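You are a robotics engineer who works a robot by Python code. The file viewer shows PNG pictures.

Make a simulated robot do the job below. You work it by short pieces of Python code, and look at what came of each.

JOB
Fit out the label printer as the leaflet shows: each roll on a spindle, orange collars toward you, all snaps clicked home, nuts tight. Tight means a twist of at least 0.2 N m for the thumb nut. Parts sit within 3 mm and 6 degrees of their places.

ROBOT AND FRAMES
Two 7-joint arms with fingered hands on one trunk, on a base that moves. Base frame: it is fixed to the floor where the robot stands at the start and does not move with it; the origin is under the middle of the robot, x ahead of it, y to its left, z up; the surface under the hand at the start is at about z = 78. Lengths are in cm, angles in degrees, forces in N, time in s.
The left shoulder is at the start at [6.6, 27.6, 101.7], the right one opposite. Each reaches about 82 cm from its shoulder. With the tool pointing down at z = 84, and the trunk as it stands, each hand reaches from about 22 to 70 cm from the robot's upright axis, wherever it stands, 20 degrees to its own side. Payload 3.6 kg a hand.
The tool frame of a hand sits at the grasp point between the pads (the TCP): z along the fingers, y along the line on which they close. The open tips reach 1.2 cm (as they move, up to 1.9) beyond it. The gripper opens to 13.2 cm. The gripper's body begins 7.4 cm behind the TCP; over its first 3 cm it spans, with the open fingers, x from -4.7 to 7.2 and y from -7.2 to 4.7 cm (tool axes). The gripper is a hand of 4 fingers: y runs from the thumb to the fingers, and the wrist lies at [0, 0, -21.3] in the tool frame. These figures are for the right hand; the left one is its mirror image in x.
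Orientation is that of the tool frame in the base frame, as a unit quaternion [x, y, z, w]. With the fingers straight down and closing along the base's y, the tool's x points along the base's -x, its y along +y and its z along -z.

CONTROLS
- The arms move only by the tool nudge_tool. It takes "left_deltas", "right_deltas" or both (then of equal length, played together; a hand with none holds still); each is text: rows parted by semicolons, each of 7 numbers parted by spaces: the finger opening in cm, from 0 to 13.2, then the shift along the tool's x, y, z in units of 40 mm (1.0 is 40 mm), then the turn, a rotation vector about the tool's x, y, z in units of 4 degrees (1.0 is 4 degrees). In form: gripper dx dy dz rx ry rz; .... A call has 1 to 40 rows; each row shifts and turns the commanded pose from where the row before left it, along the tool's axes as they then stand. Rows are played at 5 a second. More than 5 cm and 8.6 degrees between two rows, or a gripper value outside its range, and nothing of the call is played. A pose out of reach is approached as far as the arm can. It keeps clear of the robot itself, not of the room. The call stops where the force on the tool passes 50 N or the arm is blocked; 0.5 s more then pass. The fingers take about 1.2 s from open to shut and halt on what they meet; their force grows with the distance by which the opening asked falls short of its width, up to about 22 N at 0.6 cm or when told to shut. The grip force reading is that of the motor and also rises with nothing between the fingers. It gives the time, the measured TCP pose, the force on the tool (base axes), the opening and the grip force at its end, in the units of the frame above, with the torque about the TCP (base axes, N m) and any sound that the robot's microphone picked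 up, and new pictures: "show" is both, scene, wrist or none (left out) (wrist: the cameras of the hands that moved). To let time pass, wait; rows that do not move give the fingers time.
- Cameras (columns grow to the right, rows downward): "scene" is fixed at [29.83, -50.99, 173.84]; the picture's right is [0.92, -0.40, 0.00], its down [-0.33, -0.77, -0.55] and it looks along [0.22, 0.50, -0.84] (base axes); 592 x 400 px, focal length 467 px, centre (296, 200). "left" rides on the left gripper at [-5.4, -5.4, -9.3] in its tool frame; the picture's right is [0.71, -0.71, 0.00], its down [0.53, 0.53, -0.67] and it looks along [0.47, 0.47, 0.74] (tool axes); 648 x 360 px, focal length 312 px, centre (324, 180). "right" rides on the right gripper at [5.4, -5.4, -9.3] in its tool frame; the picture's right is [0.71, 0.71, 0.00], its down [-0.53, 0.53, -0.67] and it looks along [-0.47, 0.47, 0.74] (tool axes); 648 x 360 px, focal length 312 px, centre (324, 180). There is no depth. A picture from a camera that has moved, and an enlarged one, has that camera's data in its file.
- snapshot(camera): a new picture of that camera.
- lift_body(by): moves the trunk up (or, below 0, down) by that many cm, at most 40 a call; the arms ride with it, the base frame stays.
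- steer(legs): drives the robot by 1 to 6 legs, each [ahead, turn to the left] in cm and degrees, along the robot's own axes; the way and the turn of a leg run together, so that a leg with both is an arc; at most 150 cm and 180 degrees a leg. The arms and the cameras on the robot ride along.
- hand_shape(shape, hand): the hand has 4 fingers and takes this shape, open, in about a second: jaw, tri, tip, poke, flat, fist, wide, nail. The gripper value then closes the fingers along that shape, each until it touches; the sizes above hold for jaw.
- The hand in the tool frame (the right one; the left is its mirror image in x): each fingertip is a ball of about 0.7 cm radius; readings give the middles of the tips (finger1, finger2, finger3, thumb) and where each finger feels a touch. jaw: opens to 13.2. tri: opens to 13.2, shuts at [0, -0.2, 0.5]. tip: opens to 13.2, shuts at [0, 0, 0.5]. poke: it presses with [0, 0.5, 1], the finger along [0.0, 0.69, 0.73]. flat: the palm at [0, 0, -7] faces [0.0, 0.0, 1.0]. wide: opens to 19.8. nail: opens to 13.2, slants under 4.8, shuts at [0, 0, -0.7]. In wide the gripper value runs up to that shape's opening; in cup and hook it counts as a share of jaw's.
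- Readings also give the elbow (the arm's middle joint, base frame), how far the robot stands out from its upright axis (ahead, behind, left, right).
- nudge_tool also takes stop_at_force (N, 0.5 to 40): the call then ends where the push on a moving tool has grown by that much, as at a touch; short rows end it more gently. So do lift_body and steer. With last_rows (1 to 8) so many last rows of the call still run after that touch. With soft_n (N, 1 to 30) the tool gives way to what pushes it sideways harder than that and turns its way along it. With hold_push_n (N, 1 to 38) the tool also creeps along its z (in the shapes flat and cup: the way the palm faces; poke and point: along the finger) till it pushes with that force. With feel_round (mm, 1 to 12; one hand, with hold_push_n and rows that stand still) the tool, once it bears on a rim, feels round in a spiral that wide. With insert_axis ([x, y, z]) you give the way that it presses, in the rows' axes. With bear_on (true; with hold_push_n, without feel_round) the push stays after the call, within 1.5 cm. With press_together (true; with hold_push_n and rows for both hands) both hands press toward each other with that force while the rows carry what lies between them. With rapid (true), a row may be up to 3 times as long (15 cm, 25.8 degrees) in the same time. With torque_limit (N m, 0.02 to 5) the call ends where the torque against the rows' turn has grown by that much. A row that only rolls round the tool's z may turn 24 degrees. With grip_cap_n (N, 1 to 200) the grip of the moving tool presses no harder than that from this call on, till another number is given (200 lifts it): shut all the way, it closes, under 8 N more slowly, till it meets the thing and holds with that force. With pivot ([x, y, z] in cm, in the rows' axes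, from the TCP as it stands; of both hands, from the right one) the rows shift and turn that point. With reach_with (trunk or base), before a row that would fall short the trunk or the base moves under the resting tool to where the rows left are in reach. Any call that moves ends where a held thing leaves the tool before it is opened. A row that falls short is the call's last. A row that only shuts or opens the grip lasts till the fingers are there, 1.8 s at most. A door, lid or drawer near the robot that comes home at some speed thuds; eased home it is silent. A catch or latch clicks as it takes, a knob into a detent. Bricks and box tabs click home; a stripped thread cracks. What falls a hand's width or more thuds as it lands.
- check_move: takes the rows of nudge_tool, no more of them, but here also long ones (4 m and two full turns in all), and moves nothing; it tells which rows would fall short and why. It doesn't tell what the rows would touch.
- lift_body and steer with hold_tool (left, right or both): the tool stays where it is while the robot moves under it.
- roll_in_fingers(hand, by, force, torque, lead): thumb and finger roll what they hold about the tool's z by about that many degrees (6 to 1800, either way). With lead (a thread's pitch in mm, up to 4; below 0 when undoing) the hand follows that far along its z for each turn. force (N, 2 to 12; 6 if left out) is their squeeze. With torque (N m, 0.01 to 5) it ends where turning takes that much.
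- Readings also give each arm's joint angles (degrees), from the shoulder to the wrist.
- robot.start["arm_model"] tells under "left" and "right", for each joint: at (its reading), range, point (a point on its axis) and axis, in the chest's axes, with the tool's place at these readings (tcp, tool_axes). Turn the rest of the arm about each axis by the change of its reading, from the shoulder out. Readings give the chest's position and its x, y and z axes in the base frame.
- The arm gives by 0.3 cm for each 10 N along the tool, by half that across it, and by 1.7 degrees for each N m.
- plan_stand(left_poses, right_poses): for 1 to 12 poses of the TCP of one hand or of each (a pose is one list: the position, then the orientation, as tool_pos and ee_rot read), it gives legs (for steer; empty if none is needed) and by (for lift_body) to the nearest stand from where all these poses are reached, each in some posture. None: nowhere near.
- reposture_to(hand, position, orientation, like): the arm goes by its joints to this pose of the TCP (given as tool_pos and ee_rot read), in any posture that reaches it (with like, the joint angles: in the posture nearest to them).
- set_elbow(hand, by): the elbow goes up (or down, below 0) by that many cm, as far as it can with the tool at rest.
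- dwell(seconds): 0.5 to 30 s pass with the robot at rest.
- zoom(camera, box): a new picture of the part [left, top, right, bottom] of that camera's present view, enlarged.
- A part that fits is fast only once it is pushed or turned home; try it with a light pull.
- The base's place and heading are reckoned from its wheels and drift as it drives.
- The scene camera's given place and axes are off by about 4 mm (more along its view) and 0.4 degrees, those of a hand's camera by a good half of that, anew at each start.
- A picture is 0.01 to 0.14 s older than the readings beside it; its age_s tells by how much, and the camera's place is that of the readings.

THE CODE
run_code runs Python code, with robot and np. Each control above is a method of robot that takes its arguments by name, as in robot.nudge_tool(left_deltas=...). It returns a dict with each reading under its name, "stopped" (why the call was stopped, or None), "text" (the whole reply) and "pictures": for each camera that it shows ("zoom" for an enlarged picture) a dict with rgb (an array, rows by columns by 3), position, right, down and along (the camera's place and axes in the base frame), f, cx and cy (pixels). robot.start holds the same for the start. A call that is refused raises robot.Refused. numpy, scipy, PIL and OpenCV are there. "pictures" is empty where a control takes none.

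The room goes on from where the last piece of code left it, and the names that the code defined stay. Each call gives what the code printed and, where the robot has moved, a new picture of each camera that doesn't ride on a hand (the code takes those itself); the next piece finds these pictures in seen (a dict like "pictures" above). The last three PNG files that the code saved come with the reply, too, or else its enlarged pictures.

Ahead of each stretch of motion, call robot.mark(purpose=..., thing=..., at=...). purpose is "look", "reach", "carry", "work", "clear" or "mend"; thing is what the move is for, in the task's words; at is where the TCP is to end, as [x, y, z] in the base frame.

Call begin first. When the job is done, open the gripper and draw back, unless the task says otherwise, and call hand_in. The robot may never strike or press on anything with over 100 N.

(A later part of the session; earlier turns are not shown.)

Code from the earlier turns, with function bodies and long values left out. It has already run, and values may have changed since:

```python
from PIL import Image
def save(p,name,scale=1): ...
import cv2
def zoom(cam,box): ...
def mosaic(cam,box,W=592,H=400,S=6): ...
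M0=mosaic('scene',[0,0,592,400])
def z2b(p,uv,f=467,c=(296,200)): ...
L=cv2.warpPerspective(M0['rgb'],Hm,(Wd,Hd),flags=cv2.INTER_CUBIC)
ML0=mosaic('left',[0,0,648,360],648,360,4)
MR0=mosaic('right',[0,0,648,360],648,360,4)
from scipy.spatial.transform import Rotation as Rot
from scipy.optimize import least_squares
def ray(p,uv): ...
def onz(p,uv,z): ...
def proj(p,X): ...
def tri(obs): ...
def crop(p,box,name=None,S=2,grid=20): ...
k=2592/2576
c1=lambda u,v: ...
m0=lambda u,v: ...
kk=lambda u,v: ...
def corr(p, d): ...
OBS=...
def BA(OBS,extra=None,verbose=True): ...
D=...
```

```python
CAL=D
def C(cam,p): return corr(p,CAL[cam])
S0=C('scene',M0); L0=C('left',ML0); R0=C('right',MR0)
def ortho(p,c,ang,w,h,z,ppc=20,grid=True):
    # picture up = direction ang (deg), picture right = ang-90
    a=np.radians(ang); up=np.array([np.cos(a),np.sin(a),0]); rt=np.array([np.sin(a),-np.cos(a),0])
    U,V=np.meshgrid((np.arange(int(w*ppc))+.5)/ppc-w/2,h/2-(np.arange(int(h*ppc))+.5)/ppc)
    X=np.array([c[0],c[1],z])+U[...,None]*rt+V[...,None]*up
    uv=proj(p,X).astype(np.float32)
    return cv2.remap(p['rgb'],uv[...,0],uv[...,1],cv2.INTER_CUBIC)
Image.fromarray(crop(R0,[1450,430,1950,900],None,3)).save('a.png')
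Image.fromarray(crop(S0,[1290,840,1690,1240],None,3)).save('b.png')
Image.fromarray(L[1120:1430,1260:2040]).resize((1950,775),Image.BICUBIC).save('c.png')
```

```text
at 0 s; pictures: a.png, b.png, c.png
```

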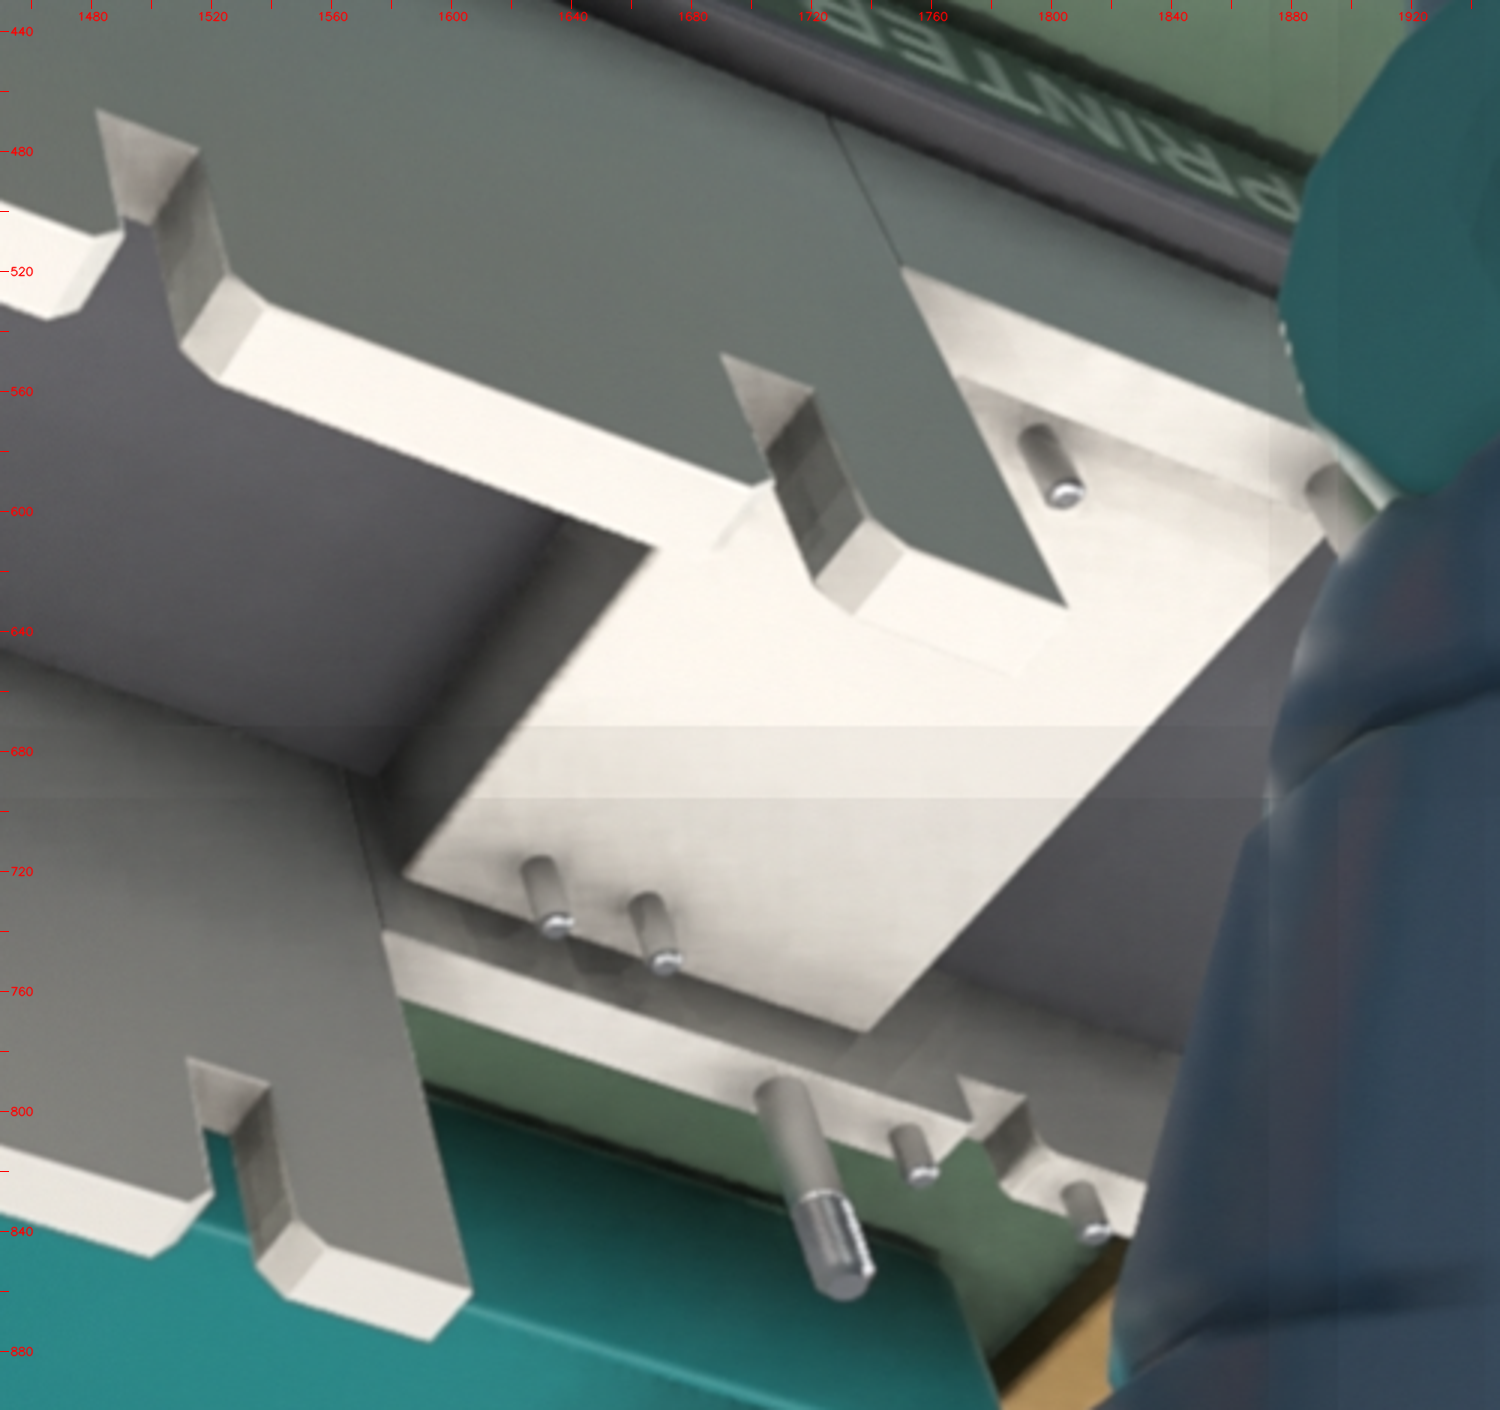

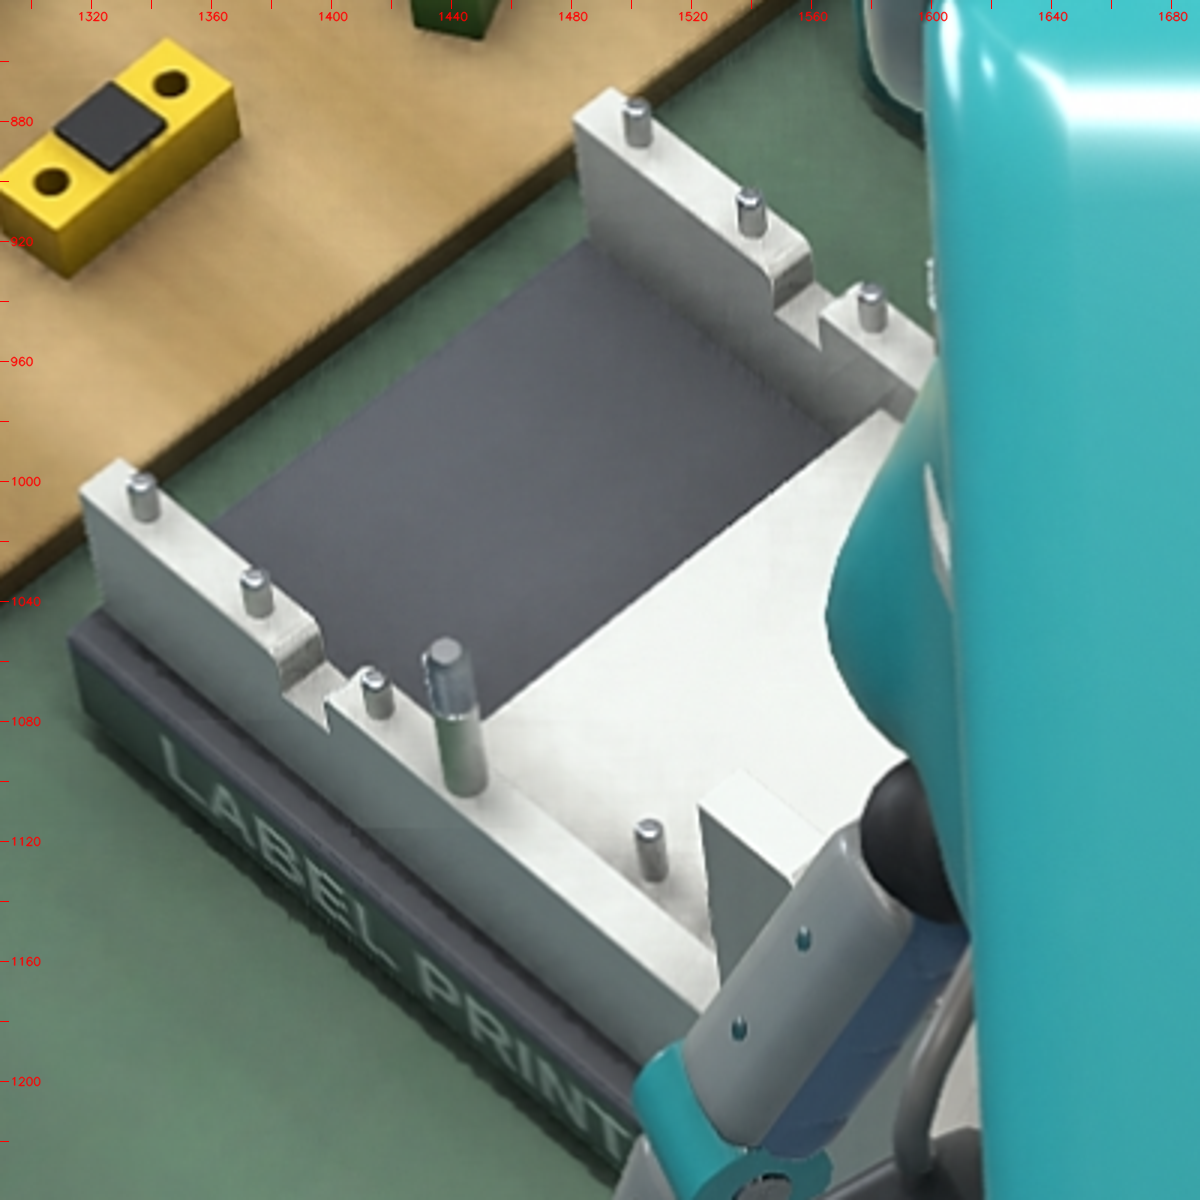

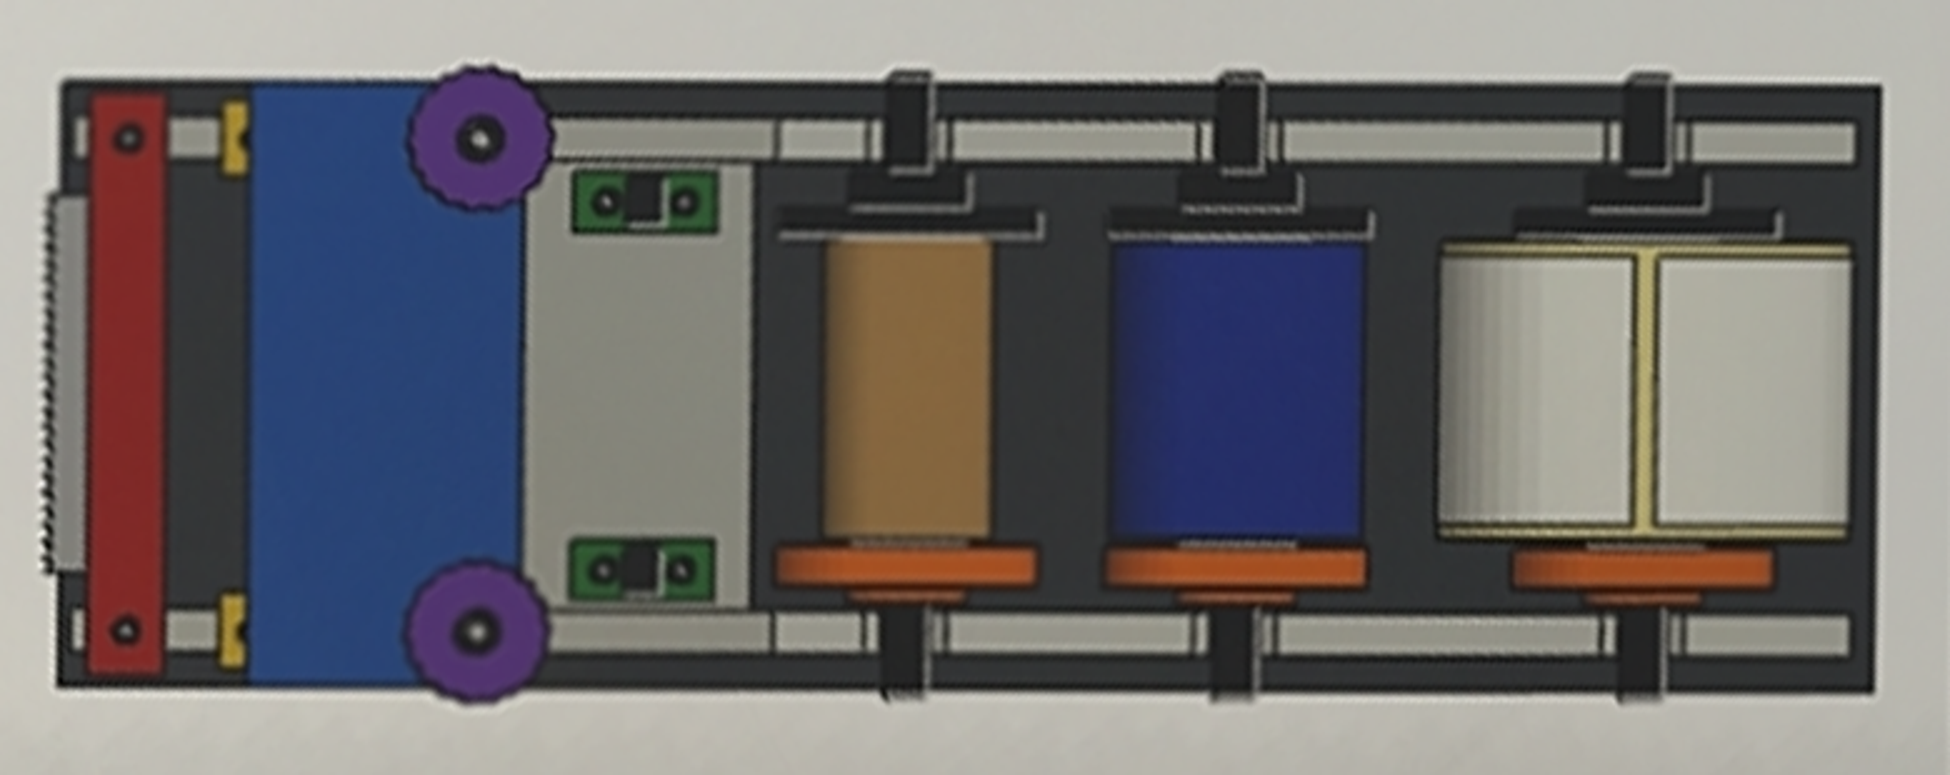

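```python
A_=lambda u,v:(1450+u/3-.33,430+v/3-.33)
B_=lambda u,v:(1290+u/3-.33,840+v/3-.33)
P0=dict(x=46.5,y=17,yaw=22.3,w=4.5,t=.4,zl=82.8,zp=81.6,zt=88.7,u0=-7.3,ubar=-6.4,uc1=-3.9,uc2=-1.5,zpin=83.3,zstud=85.3,
        ug1=2.3,ug2=3.7,vg=3.3,zg=82.3,ut=5.4,ue=25,s1=7.8,s2=13.8,s3=21.2,sw=.45,zs=87,up0=0,up1=5,ch=.25,zn=82.,nw=.35)
def PW(P,q):
    a=np.radians(P['yaw']); v=np.array([np.cos(a),np.sin(a),0]); u=np.array([np.sin(a),-np.cos(a),0])
    q=np.asarray(q,float)
    return np.array([P['x'],P['y'],0])+q[...,0:1]*u+q[...,1:2]*v+q[...,2:3]*np.array([0,0,1.])
def WP(P,X):
    a=np.radians(P['yaw']); v=np.array([np.cos(a),np.sin(a),0]); u=np.array([np.sin(a),-np.cos(a),0])
    d=np.asarray(X,float)-[P['x'],P['y'],0]; return np.stack([d@u,d@v,d[...,2]],-1)
PO=[ # expr, cam, pic, uv
('(ubar,-w,zpin)','scene',M0,B_(142,483)),('(ubar,w,zpin)','scene',M0,B_(636,107)),
('(uc1,-w,zpin)','scene',M0,B_(255,577)),('(uc1,w,zpin)','scene',M0,B_(750,196)),
('(uc2,-w,zpin)','scene',M0,B_(375,678)),('(uc2,w,zpin)','scene',M0,B_(872,292)),
('(0,-w,zstud)','scene',M0,B_(446,650)),('(ug1,-vg,zg)','scene',M0,B_(649,827)),
('(u0,-w-t,zl)','scene',M0,B_(80,489)),('(u0,-w+t,zl)','scene',M0,B_(120,458)),
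('(u0,w-t,zl)','scene',M0,B_(573,119)),('(u0,w+t,zl)','scene',M0,B_(612,88)),
('(ut,-w-t,zt)','scene',M0,B_(697,806)),('(ut,-w+t,zt)','scene',M0,B_(742,769)),
('(up0,w-t,zp)','scene',M0,B_(881,410)),
('(ue,w+t,zt)','scene',M0,m0(1368,821)),
('((uc1+uc2)/2-nw,w-t,zn)','scene',M0,B_(775,314)),('((uc1+uc2)/2+nw,w-t,zn)','scene',M0,B_(822,350)),
('((uc1+uc2)/2-nw,-w-t,zn)','scene',M0,B_(283,693)),('((uc1+uc2)/2+nw,-w-t,zn)','scene',M0,B_(330,732)),
('((uc1+uc2)/2+nw,w-t,zn)','right',MR0,A_(957,1074)),('((uc1+uc2)/2-nw,w-t,zn)','right',MR0,A_(1026,1097)),
('(uc1,w,zpin)','right',MR0,A_(1097,1234)),('(uc2,w,zpin)','right',MR0,A_(923,1176)),
('(0,w,zstud)','right',MR0,A_(845,1284)),('(ug1,vg,zg)','right',MR0,A_(666,965)),('(ug2,vg,zg)','right',MR0,A_(557,927)),
('(ug1,-vg,zg)','right',MR0,A_(1067,497)),
('(ug2,vg,zp)','right',MR0,A_(539,870)),('(ug1,vg,zp)','right',MR0,A_(646,906)),('(ug1,-vg,zp)','right',MR0,A_(1036,440)),
('(up0,w-t,zp)','right',MR0,A_(866,1032)),('(up1,w-t,zp)','right',MR0,A_(403,876)),
('(ut,w-t,zl)','right',MR0,A_(383,930)),('(ut,w-t,zt)','right',MR0,A_(473,1293)),('(ut,w+t,zt)','right',MR0,A_(431,1342)),
('(ut,-w-t,zl)','right',MR0,A_(902,266)),('(ut,-w-t,zt)','right',MR0,A_(1069,608)),
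('(s1+sw,-w-t,zs)','right',MR0,A_(720,352)),('(s1-sw,-w-t,zs)','right',MR0,A_(815,389)),
('(s2+sw,-w-t,zs)','right',MR0,A_(96,109)),('(s2-sw,-w-t,zs)','right',MR0,A_(200,149)),
('(s1+sw,w-t,zs)','right',MR0,A_(187,1056)),('(s1-sw,w-t,zs)','right',MR0,A_(271,1084)),
('(s1-sw-ch,-w-t,zt)','right',MR0,A_(906,546)),('(s1-sw-ch,-w+t,zt)','right',MR0,A_(852,614)),
('(s2-sw-ch,-w-t,zt)','right',MR0,A_(268,303)),('(s2-sw-ch,-w+t,zt)','right',MR0,A_(217,381)),
('(s1-sw-ch,w+t,zt)','right',MR0,A_(286,1298)),
('(s3+sw,-w-t,zs)','right',MR0,kk(1190,333)),('(s3-sw,-w-t,zs)','right',MR0,kk(1227,346)),
('(s3+sw,w-t,zs)','right',MR0,kk(1077,619)),('(s3-sw,w-t,zs)','right',MR0,kk(1109,629)),
('(s2+sw,w-t,zs)','right',MR0,kk(1321,720)),('(s2-sw,w-t,zs)','right',MR0,kk(1351,729)),
('(ue,w+t,zt)','right',MR0,kk(930,674)),('(ue,w-t,zt)','right',MR0,kk(936,653)),('(ue,-w-t,zt)','right',MR0,kk(1029,340)),('(ue,-w+t,zt)','right',MR0,kk(1022,370)),
]
SIG={'scene':[.4,.4,.8,.4,.4,.4],'left':[.22,.22,.3,.22,.22,.22],'right':[.22,.22,.3,.22,.22,.22]}
def BA2(OBS,PO,P0,extra,verbose=True,CAL0=None):
    names=list(OBS); cams=['scene','left','right']; pk=list(P0)
    X0=[tri([(corr(p,CAL[c]),uv) for c,p,uv in OBS[n]])[0] for n in names]
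    code=[compile(e,'','eval') for e,_,_,_ in PO]
    def un(x):
        return {c:x[6*i:6*i+6] for i,c in enumerate(cams)},dict(zip(pk,x[18:18+len(pk)])),dict(zip(names,x[18+len(pk):].reshape(-1,3)))
    def f(x):
        D,P,Xs=un(x); r=[]; cache={}
        def cc(c,p):
            if id(p) not in cache: cache[id(p)]=corr(p,D[c])
            return cache[id(p)]
        for c in cams: r+=list(D[c]/SIG[c])
        for n in names:
            for c,p,uv in OBS[n]: r+=list((proj(cc(c,p),Xs[n])-uv)/1.5)
        for e,(_,c,p,uv) in zip(code,PO): r+=list((proj(cc(c,p),PW(P,eval(e,{},P)))-uv)/1.0)
        r+=extra(Xs,P); r+=[(P[k]-P0[k])/20 for k in pk]
        return np.array(r)
    s=least_squares(f,np.r_[np.concatenate([CAL[c] for c in cams]),[P0[k] for k in pk],np.ravel(X0)],loss='soft_l1',f_scale=2)
    D,P,Xs=un(s.x)
    if verbose:
        for c in cams: print(c,D[c])
        print({k:round(float(v),3) for k,v in P.items()})
        for n in names:
            e=[np.round(proj(corr(p,D[c]),Xs[n])-uv,1).tolist() for c,p,uv in OBS[n]]
            print(n,Xs[n],e if np.abs(e).max()>2 else '')
        for e,(t,c,p,uv) in zip(code,PO):
            d=proj(corr(p,D[c]),PW(P,eval(e,{},P)))-uv
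            if np.abs(d).max()>1.5: print(t,c,d)
    return D,P,Xs
for n in ['pfc','png','fw']: OBS.pop(n,None)
EX=lambda X,P:[(X['sp1'][2]-X['sp2'][2])/.02,(X['ga'][2]-X['gb'][2])/.02,(X['bc'][2]-X['b2c'][2])/.05,(X['leafc'][2]-X['leafd'][2])/.03,(X['roll'][2]-X['blue'][2])/.1]
CAL,P,Xs=BA2(OBS,PO,P0,EX)
```

```text
scene [ 0.533 -0.027 -0.39   0.206  0.468  0.349]
left [ 0.101 -0.056  0.08   0.037  0.12   0.024]
right [ 0.149  0.071  0.016  0.177 -0.099 -0.03 ]
{'x': 49.034, 'y': 14.736, 'yaw': 22.097, 'w': 4.555, 't': 0.383, 'zl': 83.108, 'zp': 82.105, 'zt': 88.332, 'u0': -7.401, 'ubar': -6.426, 'uc1': -4.124, 'uc2': -1.714, 'zpin': 83.797, 'zstud': 86.008, 'ug1': 2.29, 'ug2': 3.684, 'vg': 3.405, 'zg': 83.113, 'ut': 5.404, 'ue': 24.962, 's1': 7.759, 's2': 13.757, 's3': 21.141, 'sw': 0.472, 'zs': 86.137, 'up0': -1.189, 'up1': 4.961, 'ch': 0.249, 'zn': 82.228, 'nw': 0.475}
sp1 [39.151 39.337 80.279] 
sp2 [34.709 42.328 80.277] 
nut1 [42.979 39.981 79.92 ] 
bc [27.52  42.723 78.678] 
ga [50.885 47.538 81.204] 
gb [52.047 46.708 81.204] 
col [ 56.043 -17.093  80.513] 
roll [71.918 -9.873 84.481] 
s2 [ 67.823 -22.247  90.664] 
leafc [75.174 12.201 78.621] 
leafd [ 91.155 -26.677  78.623] 
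b2c [77.402 -3.031 78.678] 
blue [ 76.013 -22.798  84.498] 
tc [24.339 42.82  78.012] 
ob [26.847 44.549 79.856] 
(up0,w-t,zp) right [-0.464  1.51 ]
(s3+sw,-w-t,zs) right [-1.222 17.449]
(s3-sw,-w-t,zs) right [ 0.323 19.563]
(s3+sw,w-t,zs) right [-1.966 20.109]
(s3-sw,w-t,zs) right [-0.908 20.685]
(s2+sw,w-t,zs) right [ 0.548 -2.183]
(s2-sw,w-t,zs) right [ 0.18  -1.701]
(ue,-w-t,zt) right [ 2.043 -2.002]
at 0 s; pictures: none, as the robot has not moved
```

```python
PO=[(e.replace('zs)','zs3)') if e.startswith('(s3') else e,c,p,uv) for e,c,p,uv in PO]
P0['zs3']=85.5
CAL,P,Xs=BA2(OBS,PO,P0,EX)
S0=C('scene',M0); L0=C('left',ML0); R0=C('right',MR0)
ZB=78.7
def vheight(p,top,bot,zb=ZB):
    B=onz(p,bot,zb); o,d=ray(p,top)
    t=np.dot(B[:2]-o[:2],d[:2])/np.dot(d[:2],d[:2]); return B,(o+d*t)
print('greenA',vheight(S0,c1(1075,438),c1(1083,510)))
print('greenB',vheight(S0,c1(1253,975),c1(1261,1046)))
print('yel',vheight(S0,c1(856,1021),c1(862,1055)),vheight(S0,c1(978,1171),c1(984,1205)))
print('red',vheight(S0,c1(1120,602),c1(1125,629)))
for n,pts,z in [('gA',[(975,392),(1082,403),(1075,438),(964,425),(992,410),(1051,417)],81.2),('gB',[(1243,882),(1289,890),(1253,975),(1205,966),(1256,905),(1236,952)],81.2),
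  ('y1',[(816,989),(942,905),(981,937),(856,1021),(854,992),(940,934)],79.9),('y2',[(934,1139),(1053,1046),(1096,1079),(978,1171),(974,1141),(1053,1076)],79.9),
  ('red',[(1120,602),(1160,567),(1165,599),(1460,782)],79.7),('blue',[(1402,370),(1552,264),(1884,496),(1557,301),(1830,489)],80.2),('nut',[(779,763),(1351,218)],79.9),('roller',[(536,1050),(827,1300)],80.2)]:
    W=np.array([onz(S0,c1(*q),z) for q in pts]); print(n,W[:,:2].round(2).tolist(),np.linalg.norm(np.diff(W,axis=0),axis=1))
Image.fromarray(crop(S0,[1860,1160,3000,2240],None,1.3,grid=40)).save('a.png')
```

```text
scene [ 0.553  0.07  -0.262  0.289  0.439  0.355]
left [ 0.093 -0.019  0.054  0.012  0.092  0.018]
right [ 0.14   0.07   0.042  0.097 -0.012  0.037]
{'x': 49.016, 'y': 14.728, 'yaw': 22.145, 'w': 4.548, 't': 0.381, 'zl': 83.226, 'zp': 82.229, 'zt': 88.399, 'u0': -7.396, 'ubar': -6.416, 'uc1': -4.118, 'uc2': -1.712, 'zpin': 83.924, 'zstud': 86.122, 'ug1': 2.28, 'ug2': 3.672, 'vg': 3.397, 'zg': 83.232, 'ut': 5.383, 'ue': 24.904, 's1': 7.761, 's2': 13.742, 's3': 21.133, 'sw': 0.472, 'zs': 86.292, 'up0': -1.193, 'up1': 4.944, 'ch': 0.272, 'zn': 82.36, 'nw': 0.475, 'zs3': 85.293}
sp1 [39.153 39.292 80.46 ] 
sp2 [34.725 42.284 80.459] 
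nut1 [42.975 39.981 80.032] 
bc [27.526 42.765 78.736] 
ga [50.858 47.493 81.353] 
gb [52.016 46.665 81.354] 
col [ 56.032 -17.006  80.523] 
roll [71.895 -9.798 84.485] 
s2 [ 67.793 -22.172  90.654] 
leafc [75.191 12.315 78.606] 
leafd [ 91.107 -26.566  78.607] 
b2c [77.349 -2.961 78.734] 
blue [ 75.976 -22.708  84.491] 
tc [24.357 42.837 78.106] 
ob [26.861 44.564 79.947] 
(ue,-w-t,zt) right [ 1.565 -1.262]
greenA (array([52.308, 46.193, 78.7  ]), array([52.394, 46.173, 80.986]))
greenB (array([50.393, 28.809, 78.7  ]), array([50.438, 28.798, 81.059]))
yel (array([42.217, 32.132, 78.7  ]), array([42.258, 32.126, 79.831])) (array([43.317, 26.998, 78.7  ]), array([43.343, 26.993, 79.854]))
red (array([51.912, 42.092, 78.7  ]), array([51.897, 42.096, 79.581]))
gA [[50.69, 48.35], [52.88, 46.99], [52.34, 45.95], [50.1, 47.41], [50.87, 47.62], [52.06, 46.84]] [2.578 1.17  2.674 0.792 1.426]
gB [[51.14, 31.31], [51.99, 30.68], [50.41, 28.68], [49.54, 29.34], [51.17, 30.56], [50.3, 29.45]] [1.055 2.552 1.095 2.036 1.412]
y1 [[41.73, 33.31], [45.06, 34.53], [45.55, 33.28], [42.25, 32.07], [42.47, 32.88], [44.74, 33.73]] [3.547 1.343 3.517 0.848 2.428]
y2 [[42.75, 28.19], [45.97, 29.64], [46.52, 28.37], [43.34, 26.95], [43.53, 27.78], [45.69, 28.83]] [3.532 1.383 3.484 0.85  2.404]
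red [[51.87, 41.98], [53.1, 42.67], [52.86, 41.65], [57.04, 33.51]] [1.417 1.054 9.151]
blue [[60.5, 46.03], [65.15, 48.0], [69.34, 37.51], [64.78, 46.75], [68.27, 38.23]] [ 5.058 11.297 10.304  9.204]
nut [[43.04, 40.11], [61.37, 51.82]] [21.75]
roller [[35.57, 33.82], [39.25, 24.66]] [9.874]
at 0 s; pictures: a.png
```

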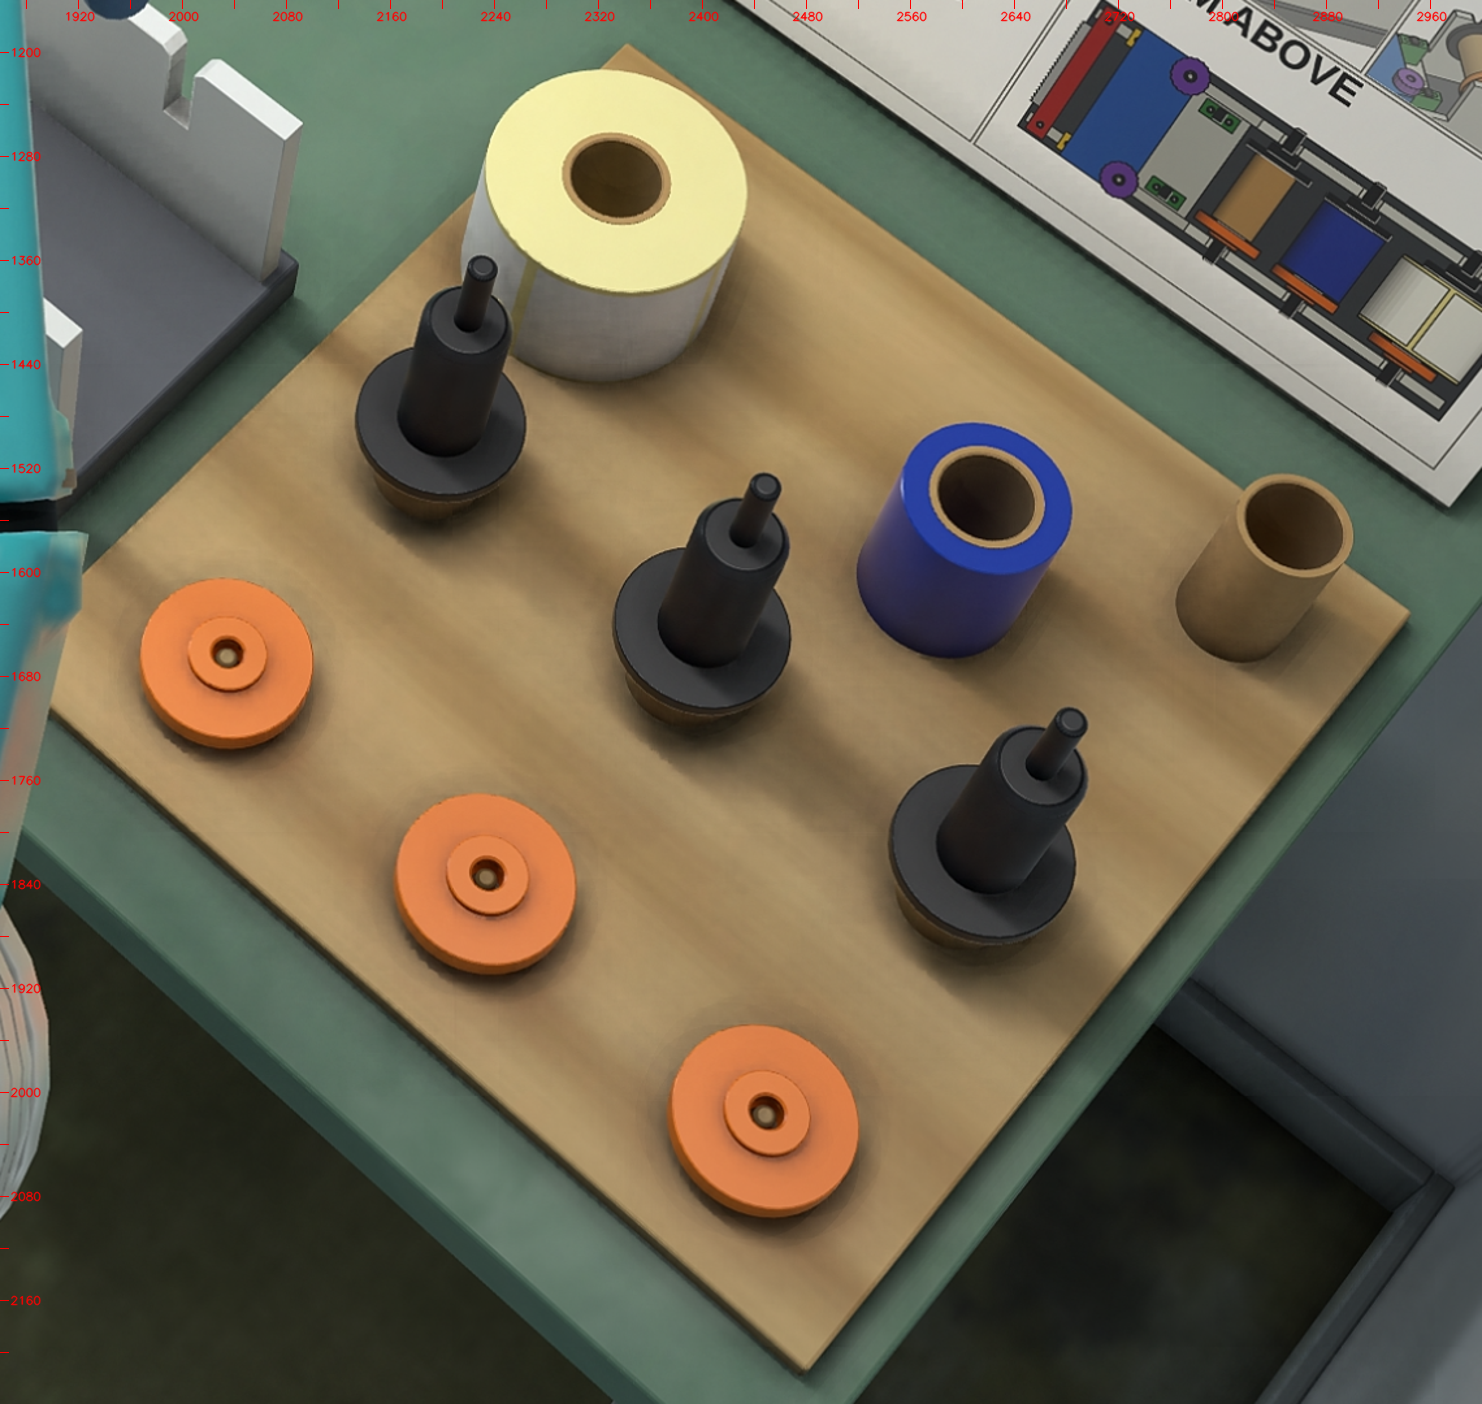

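```python
R0m=Rot.from_quat([0,1,0,0])
def RZ(psi): return Rot.from_euler('z',psi,degrees=True)*R0m
def pose(p,R): return list(map(float,p))+list(map(float,R.as_quat()))
Lp=[pose([50.75,30,81],RZ(52)),pose([51.4,47.1,81],RZ(147)),pose(PW(P,(3,3.4,84.5)),RZ(112)),pose(PW(P,(3,-3.4,84.5)),RZ(112)),
    pose([37.4,29.2,80.5],RZ(112)),pose(PW(P,(-3,0,83.5)),RZ(22)),pose([65,41.8,80.3],RZ(112)),pose([61.4,51.8,80],RZ(60)),pose([34.7,42.3,80],RZ(60)),pose([65,41.8,88],RZ(112))]
Z=lambda u,v:(1860+u/1.3,1160+v/1.3)
for n,q,z in [('lab',(617,178),84.5),('rib',(987,497),84.5),('core',(1295,525),84.5),('s1',(483,266),90.65),('s2',(765,485),90.65),('s3',(1072,719),90.65),('c1',(227,652),80.5),('c2',(487,873),80.5),('c3',(767,1111),80.5),
   ('f1',(440,423),82.3),('f2',(701,628),82.3),('f3',(982,851),82.3),('bc',(1410,612),78.7),('bd',(806,1364),78.7)]:
    X=onz(S0,Z(*q),z); print(n,X,WP(P,X))
r=robot.plan_stand(left_poses=Lp); print(r['text'])
Rp=[pose(onz(S0,Z(1295,525),84.5),RZ(22)),pose(onz(S0,Z(1295,525),84.5)+[0,0,13],RZ(22)),pose(onz(S0,Z(617,178),84.5)+[0,0,13],RZ(22)),pose(PW(P,(7.8,0,87)),RZ(22)),pose(PW(P,(32,-5.5,80)),RZ(22))]
r=robot.plan_stand(right_poses=Rp); print(r['text'])
r=robot.plan_stand(left_poses=Lp,right_poses=Rp); print(r['text'])
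```

```text
lab [71.909 -9.836 84.5  ] [31.382 11.944 84.5  ]
rib [ 75.98  -22.787  84.5  ] [44.912 10.833 84.5  ]
core [ 83.166 -26.889  84.5  ] [51.42  15.943 84.5  ]
s1 [ 64.427 -13.628  90.65 ] [32.074  3.585 90.65 ]
s2 [ 67.856 -22.177  90.65 ] [41.285  3.538 90.65 ]
s3 [ 71.379 -30.702  90.65 ] [50.509  3.588 90.65 ]
c1 [ 56.051 -17.005  80.5  ] [32.045 -5.446 80.5  ]
c2 [ 59.526 -25.544  80.5  ] [41.263 -5.446 80.5  ]
c3 [ 63.008 -34.101  80.5  ] [50.501 -5.447 80.5  ]
f1 [ 64.235 -13.851  82.3  ] [32.208  3.323 82.3  ]
f2 [ 67.729 -22.281  82.3  ] [41.333  3.382 82.3  ]
f3 [ 71.203 -30.801  82.3  ] [50.534  3.388 82.3  ]
bc [ 87.951 -28.896  78.7  ] [55.083 19.618 78.7  ]
bd [ 61.142 -39.716  78.7  ] [54.998 -9.291 78.7  ]
legs: [[0.0, 45.0], [10.61, 0.0], [0.0, -45.0]]
by: -10.0
legs: [[30.0, 0.0]]
by: 10.0
legs: [[0.0, -14.0], [30.92, 0.0], [0.0, 29.0]]
by: 20.0
at 0 s; pictures: scene
```

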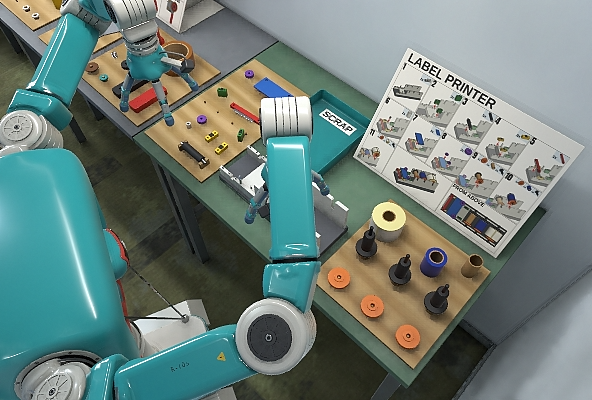

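```python
AM=robot.start['arm_model']
def fk(side,q,full=False):
    m=AM[side]; Rm=np.eye(3); t=np.zeros(3); pts=[];axs=[]
    for i in range(7):
        a=np.array(m['axis'][i]); a=a/np.linalg.norm(a); p=np.array(m['point'][i])
        pts.append(Rm@p+t); axs.append(Rm@a)
        th=np.radians(q[i]-m['at'][i]); K=np.array([[0,-a[2],a[1]],[a[2],0,-a[0]],[-a[1],a[0],0]])
        Ri=np.eye(3)+np.sin(th)*K+(1-np.cos(th))*K@K
        t=t+Rm@(p-Ri@p); Rm=Rm@Ri
    T=Rm@np.array(m['tcp'])+t; Rt=Rm@np.array(m['tool_axes']).T
    return (T,Rt,np.array(pts),np.array(axs)) if full else (T,Rt)
def chest(st): return np.array(st['chest position']),np.array(st['chest axes']).T
def ik(side,p,R,ch,q0=None,it=120,marg=2):
    c,Rc=ch; pt=Rc.T@(np.array(p)-c); Rt=Rc.T@R.as_matrix()
    rg=np.array(AM[side]['range']); lo,hi=rg[:,0]+marg,rg[:,1]-marg
    q=np.clip(np.array(AM[side]['at'] if q0 is None else q0,float),lo,hi)
    for k in range(it):
        T,Rm,pts,axs=fk(side,q,True)
        e=np.r_[pt-T,20*Rot.from_matrix(Rt@Rm.T).as_rotvec()]
        if np.linalg.norm(e)<0.02: break
        J=np.vstack([np.cross(axs,T-pts).T,20*axs.T]); free=np.ones(7,bool)
        for _ in range(3):
            Jf=J*free; dq=np.degrees(Jf.T@np.linalg.solve(Jf@Jf.T+4*np.eye(6),e))
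            bad=((q+dq<lo)&(q<=lo+1e-6))|((q+dq>hi)&(q>=hi-1e-6))
            if not (bad&free).any(): break
            free&=~bad
        m=np.abs(dq).max(); q=np.clip(q+dq*min(1,12/max(m,1e-9)),lo,hi)
    return q,np.linalg.norm(e),c+Rc@pts[3]
st=robot.start; CH0=chest(st)
for s in ['left','right']:
    T,Rm,pts,axs=fk(s,st[s+'_joint angles'],True); print(CH0[0]+CH0[1]@T,st[s+'_tool_pos'],CH0[0]+CH0[1]@pts[3],np.linalg.norm(pts[3]-pts[1]),np.linalg.norm(pts[5]-pts[3]))
def stand(u,v,h,dz=0):
    X=PW(P,(u,v,0)); Rz=Rot.from_euler('z',h,degrees=True).as_matrix()
    return X+Rz@(CH0[0]+[.27,.28,dz]),Rz@CH0[1]
print(WP(P,[-.27,-.28,0]))
for (u,v,h,dz) in [(-4.7,-51.2,0,0),(8,-38,22,0),(10,-36,22,0),(10,-36,22,8),(10,-38,22,8),(10,-34,22,8)]:
    ch=stand(u,v,h,dz); print(u,v,h,dz)
    for s,ps in [('left',Lp),('right',Rp)]:
        o=[ik(s,q[:3],Rot.from_quat(q[3:]),ch) for q in ps]
        print('  ',s,[(round(e,1),int(q[3]),int(q[5]),int(q[6])) for q,e,_ in o])
```

```text
[ 33.462  25.162 104.916] [33.59, 25.27, 104.75] [ 26.306  49.572 112.341] 31.337461287023757 28.94451603753166
[ 47.406  -9.182 103.685] [47.37, -9.21, 103.53] [ 35.898 -32.425 112.109] 31.337710644076413 28.95415880909408
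[ -4.677 -51.308   0.   ]
-4.7 -51.2 0 0
   left [(np.float64(0.0), 97, 91, 10), (np.float64(0.0), 83, 86, 77), (np.float64(0.0), 82, 90, 82), (np.float64(0.0), 97, 88, 95), (np.float64(0.0), 129, 83, 88), (np.float64(0.0), 101, 95, 0), (np.float64(0.0), 24, 91, 21), (np.float64(0.0), 27, 91, -39), (np.float64(0.0), 127, 74, 9), (np.float64(0.1), 11, 97, 14)]
   right [(np.float64(11.5), 18, -73, -101), (np.float64(12.6), 16, -81, -103), (np.float64(6.6), 9, -91, -91), (np.float64(0.0), 46, -97, -49), (np.float64(0.0), 77, -94, -59)]
8 -38 22 0
   left [(np.float64(0.0), 110, 92, 7), (np.float64(0.0), 90, 88, 70), (np.float64(0.0), 104, 87, 87), (np.float64(0.0), 117, 83, 100), (np.float64(0.0), 140, 84, 79), (np.float64(0.0), 119, 94, 1), (np.float64(0.0), 54, 91, 29), (np.float64(0.0), 47, 93, -37), (np.float64(0.0), 130, 78, -4), (np.float64(0.0), 51, 98, 28)]
   right [(np.float64(0.0), 79, -97, -66), (np.float64(0.0), 69, -111, -69), (np.float64(0.0), 90, -111, -33), (np.float64(0.0), 102, -98, 6), (np.float64(0.0), 140, -92, -6)]
10 -36 22 0
   left [(np.float64(0.0), 116, 91, 8), (np.float64(0.0), 95, 87, 70), (np.float64(0.0), 111, 86, 90), (np.float64(0.0), 124, 83, 103), (np.float64(0.5), 142, 113, 78), (np.float64(0.0), 125, 94, 3), (np.float64(0.0), 63, 91, 32), (np.float64(0.0), 56, 93, -35), (np.float64(0.0), 132, 74, -8), (np.float64(0.0), 61, 98, 31)]
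   right [(np.float64(0.0), 87, -96, -61), (np.float64(0.0), 78, -111, -63), (np.float64(0.0), 94, -111, -27), (np.float64(0.0), 103, -97, 10), (np.float64(0.2), 142, -113, 0)]
10 -36 22 8
   left [(np.float64(0.0), 114, 85, 7), (np.float64(0.0), 93, 79, 70), (np.float64(0.0), 111, 83, 91), (np.float64(0.0), 124, 82, 105), (np.float64(0.0), 142, 89, 76), (np.float64(0.0), 124, 90, 3), (np.float64(0.0), 61, 84, 31), (np.float64(0.0), 53, 85, -36), (np.float64(0.0), 130, 66, -4), (np.float64(0.0), 63, 91, 32)]
   right [(np.float64(0.0), 87, -87, -60), (np.float64(0.0), 84, -102, -61), (np.float64(0.0), 101, -103, -26), (np.float64(0.0), 104, -92, 10), (np.float64(0.0), 141, -88, -1)]
10 -38 22 8
   left [(np.float64(0.0), 109, 86, 4), (np.float64(0.0), 87, 80, 67), (np.float64(0.0), 107, 84, 87), (np.float64(0.0), 120, 82, 101), (np.float64(0.0), 138, 78, 76), (np.float64(0.0), 120, 90, 0), (np.float64(0.0), 51, 84, 25), (np.float64(0.0), 41, 85, -42), (np.float64(0.0), 126, 69, -5), (np.float64(0.0), 54, 91, 27)]
   right [(np.float64(0.0), 81, -88, -63), (np.float64(0.0), 78, -103, -64), (np.float64(0.0), 96, -103, -30), (np.float64(0.0), 100, -92, 6), (np.float64(0.0), 137, -87, -4)]
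10 -34 22 8
   left [(np.float64(0.0), 119, 85, 10), (np.float64(0.0), 98, 78, 72), (np.float64(0.0), 115, 83, 95), (np.float64(0.0), 127, 81, 109), (np.float64(1.0), 142, 113, 70), (np.float64(0.0), 128, 90, 7), (np.float64(0.0), 69, 84, 35), (np.float64(0.0), 62, 85, -31), (np.float64(0.0), 134, 64, -2), (np.float64(0.0), 71, 90, 36)]
   right [(np.float64(0.0), 93, -86, -58), (np.float64(0.0), 90, -102, -59), (np.float64(0.0), 106, -103, -23), (np.float64(0.0), 107, -92, 14), (np.float64(0.7), 142, -113, -7)]
at 0 s; pictures: none, as the robot has not moved
```

```python
def ony(p,uv,y):
    o,d=ray(p,uv); return o+d*(y-o[1])/d[1]
for n,q in [('chest',(505,1020)),('belly',(495,1200)),('rodend',(727,1250)),('low',(565,1350)),('knee',(812,1290))]: print(n,ony(S0,m0(*q),0))
for q in [(735,1178),(790,1175),(826,1275),(915,1520)]: print('base',[onz(S0,m0(*q),z)[:2] for z in (10,20,30)])
for q in [(805,1030),(760,995)]: print('leg',WP(P,onz(S0,m0(*q),0)))
print('edge',WP(P,onz(S0,m0(1605,1505),78)),WP(P,onz(S0,m0(523,538),78)),WP(P,onz(S0,m0(2145,825),78)))
print('scrap',[WP(P,onz(S0,m0(*q),80.5)) for q in [(1265,350),(1455,475),(1235,680)]])
print('leaf top',WP(P,tri([(S0,m0(1601,187)),(S0,m0(1601,187))])[0]) if 0 else '')
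def tooldir(zdir,xdir):
    z=np.array(zdir,float); z/=np.linalg.norm(z); x=np.array(xdir,float); x-=z*(x@z); x/=np.linalg.norm(x)
    return Rot.from_matrix(np.array([x,np.cross(z,x),z]).T)
def PV(P,d): return PW(P,d)-PW(P,(0,0,0))
th=np.radians(42)
Rpick=tooldir(PV(P,(0,np.sin(th),-np.cos(th))),(0,0,-1)); Rplace=tooldir(PV(P,(0,np.cos(th),-np.sin(th))),(0,0,1))
Rp2=Rp+[pose(PW(P,(u,3.5,z)),Rpick) for u in (32,50.5) for z in (85,95)]+[pose(PW(P,(u,0,z)),Rplace) for u in (7.8,21.1) for z in (86,95)]
def best(s,q,ch,seeds):
    o=[ik(s,q[:3],Rot.from_quat(q[3:]),ch,sd) for sd in seeds]; return min(o,key=lambda t:round(t[1],1))
sr=[None,[109,37,-54,78,103,-100,130],[60,20,-20,100,60,-40,130],[60,20,-20,100,60,-40,-30]]
for (u,v,h,dz) in [(-2.3,-39.5,22,0),(-2.3,-39.5,22,20),(-2.3,-39.5,22,28),(-2.6,-42,22,0),(-2.6,-42,22,22)]:
    ch=stand(u,v,h,dz); print(u,v,h,dz)
    for s,ps in [('left',Lp),('right',Rp2)]:
        if s=='left' and dz>0: continue
        o=[best(s,q,ch,sr if s=='right' else [None]) for q in ps]
        print('  ',s,[(round(float(e),1),int(q[3]),int(q[5]),int(q[6])) for q,e,_ in o])
```

```text
chest [16.792  0.    89.503]
belly [10.654  0.    70.839]
rodend [20.64   0.    50.646]
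low [ 7.777  0.    44.982]
knee [24.575  0.    37.192]
base [array([20.145, 23.336]), array([20.762, 18.78 ]), array([21.378, 14.223])]
base [array([24.952, 21.531]), array([25.275, 17.085]), array([25.599, 12.639])]
base [array([25.04 , 11.022]), array([25.358,  7.217]), array([25.676,  3.412])]
base [array([ 25.296, -12.225]), array([ 25.598, -14.613]), array([ 25.901, -17.001])]
leg [-30.806  -7.026   0.   ]
leg [-37.365  -7.694   0.   ]
edge [ 56.078 -12.007  78.   ] [-35.411 -12.21   78.   ] [56.23  43.861 78.   ]
scrap [array([-9.373, 34.908, 80.5  ]), array([ 8.246, 34.929, 80.5  ]), array([ 9.272, 11.451, 80.5  ])]
leaf top 
-2.3 -39.5 22 0
   left [(0.0, 99, 92, 14), (0.0, 88, 88, 82), (0.0, 82, 86, 84), (0.0, 96, 82, 97), (0.0, 131, 85, 94), (0.0, 101, 92, 3), (0.0, 38, 90, 31), (0.0, 43, 92, -29), (0.0, 132, 87, 17), (0.0, 34, 97, 29)]
   right [(0.0, 57, -97, -88), (0.0, 43, -110, -94), (0.0, 84, -111, -50), (0.0, 114, -100, 0), (0.0, 135, -84, -31), (0.7, 142, -93, -39), (0.0, 141, -67, -24), (0.0, 123, -19, -57), (0.0, 120, -37, -75), (0.9, 141, -113, 95), (5.5, 142, -113, 170), (5.7, 142, -113, 163), (4.1, 142, -113, 170)]
-2.3 -39.5 22 20
   right [(0.0, 47, -75, -92), (0.0, 57, -89, -87), (0.0, 94, -90, -48), (0.0, 110, -85, -3), (0.0, 122, -67, -29), (0.0, 130, -56, 0), (0.0, 141, -61, -7), (0.0, 110, -17, 0), (0.0, 120, -15, -15), (0.0, 127, -98, 164), (0.0, 137, -113, 147), (0.0, 137, -79, 147), (2.8, 142, -86, 77)]
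-2.3 -39.5 22 28
   right [(0.0, 25, -67, -103), (0.0, 53, -80, -89), (0.0, 90, -82, -49), (0.0, 101, -78, -7), (0.0, 110, -60, -30), (0.0, 117, -52, 3), (0.0, 133, -57, 0), (0.0, 98, -17, -2), (0.0, 113, -17, 0), (0.0, 114, -81, 160), (0.0, 128, -101, 165), (0.0, 123, -65, 152), (0.0, 138, -80, 145)]
-2.6 -42 22 0
   left [(0.0, 92, 92, 10), (0.0, 81, 89, 78), (0.0, 75, 87, 79), (0.0, 91, 84, 93), (0.0, 126, 85, 90), (0.0, 95, 93, -1), (0.5, 11, 89, 16), (0.1, 11, 90, -45), (0.0, 126, 88, 14), (0.8, 11, 95, 16)]
   right [(0.0, 44, -97, -94), (0.0, 20, -108, -106), (0.0, 77, -111, -54), (0.0, 109, -100, -5), (0.0, 129, -85, -34), (0.0, 140, -61, -16), (0.0, 137, -69, -26), (0.0, 118, -23, -59), (0.0, 115, -39, -74), (0.5, 138, -113, 94), (4.1, 138, -113, 170), (3.8, 142, -113, 154), (2.5, 142, -113, 166)]
-2.6 -42 22 22
   right [(0.0, 21, -74, -105), (0.0, 44, -87, -94), (0.0, 86, -88, -52), (0.0, 103, -82, -9), (0.0, 114, -66, -33), (0.0, 123, -53, -2), (0.0, 135, -58, -7), (0.0, 103, -17, -11), (0.0, 114, -17, -22), (0.0, 121, -91, 162), (0.0, 132, -107, 169), (0.0, 130, -75, 155), (0.0, 142, -89, 102)]
at 0 s; pictures: none, as the robot has not moved
```

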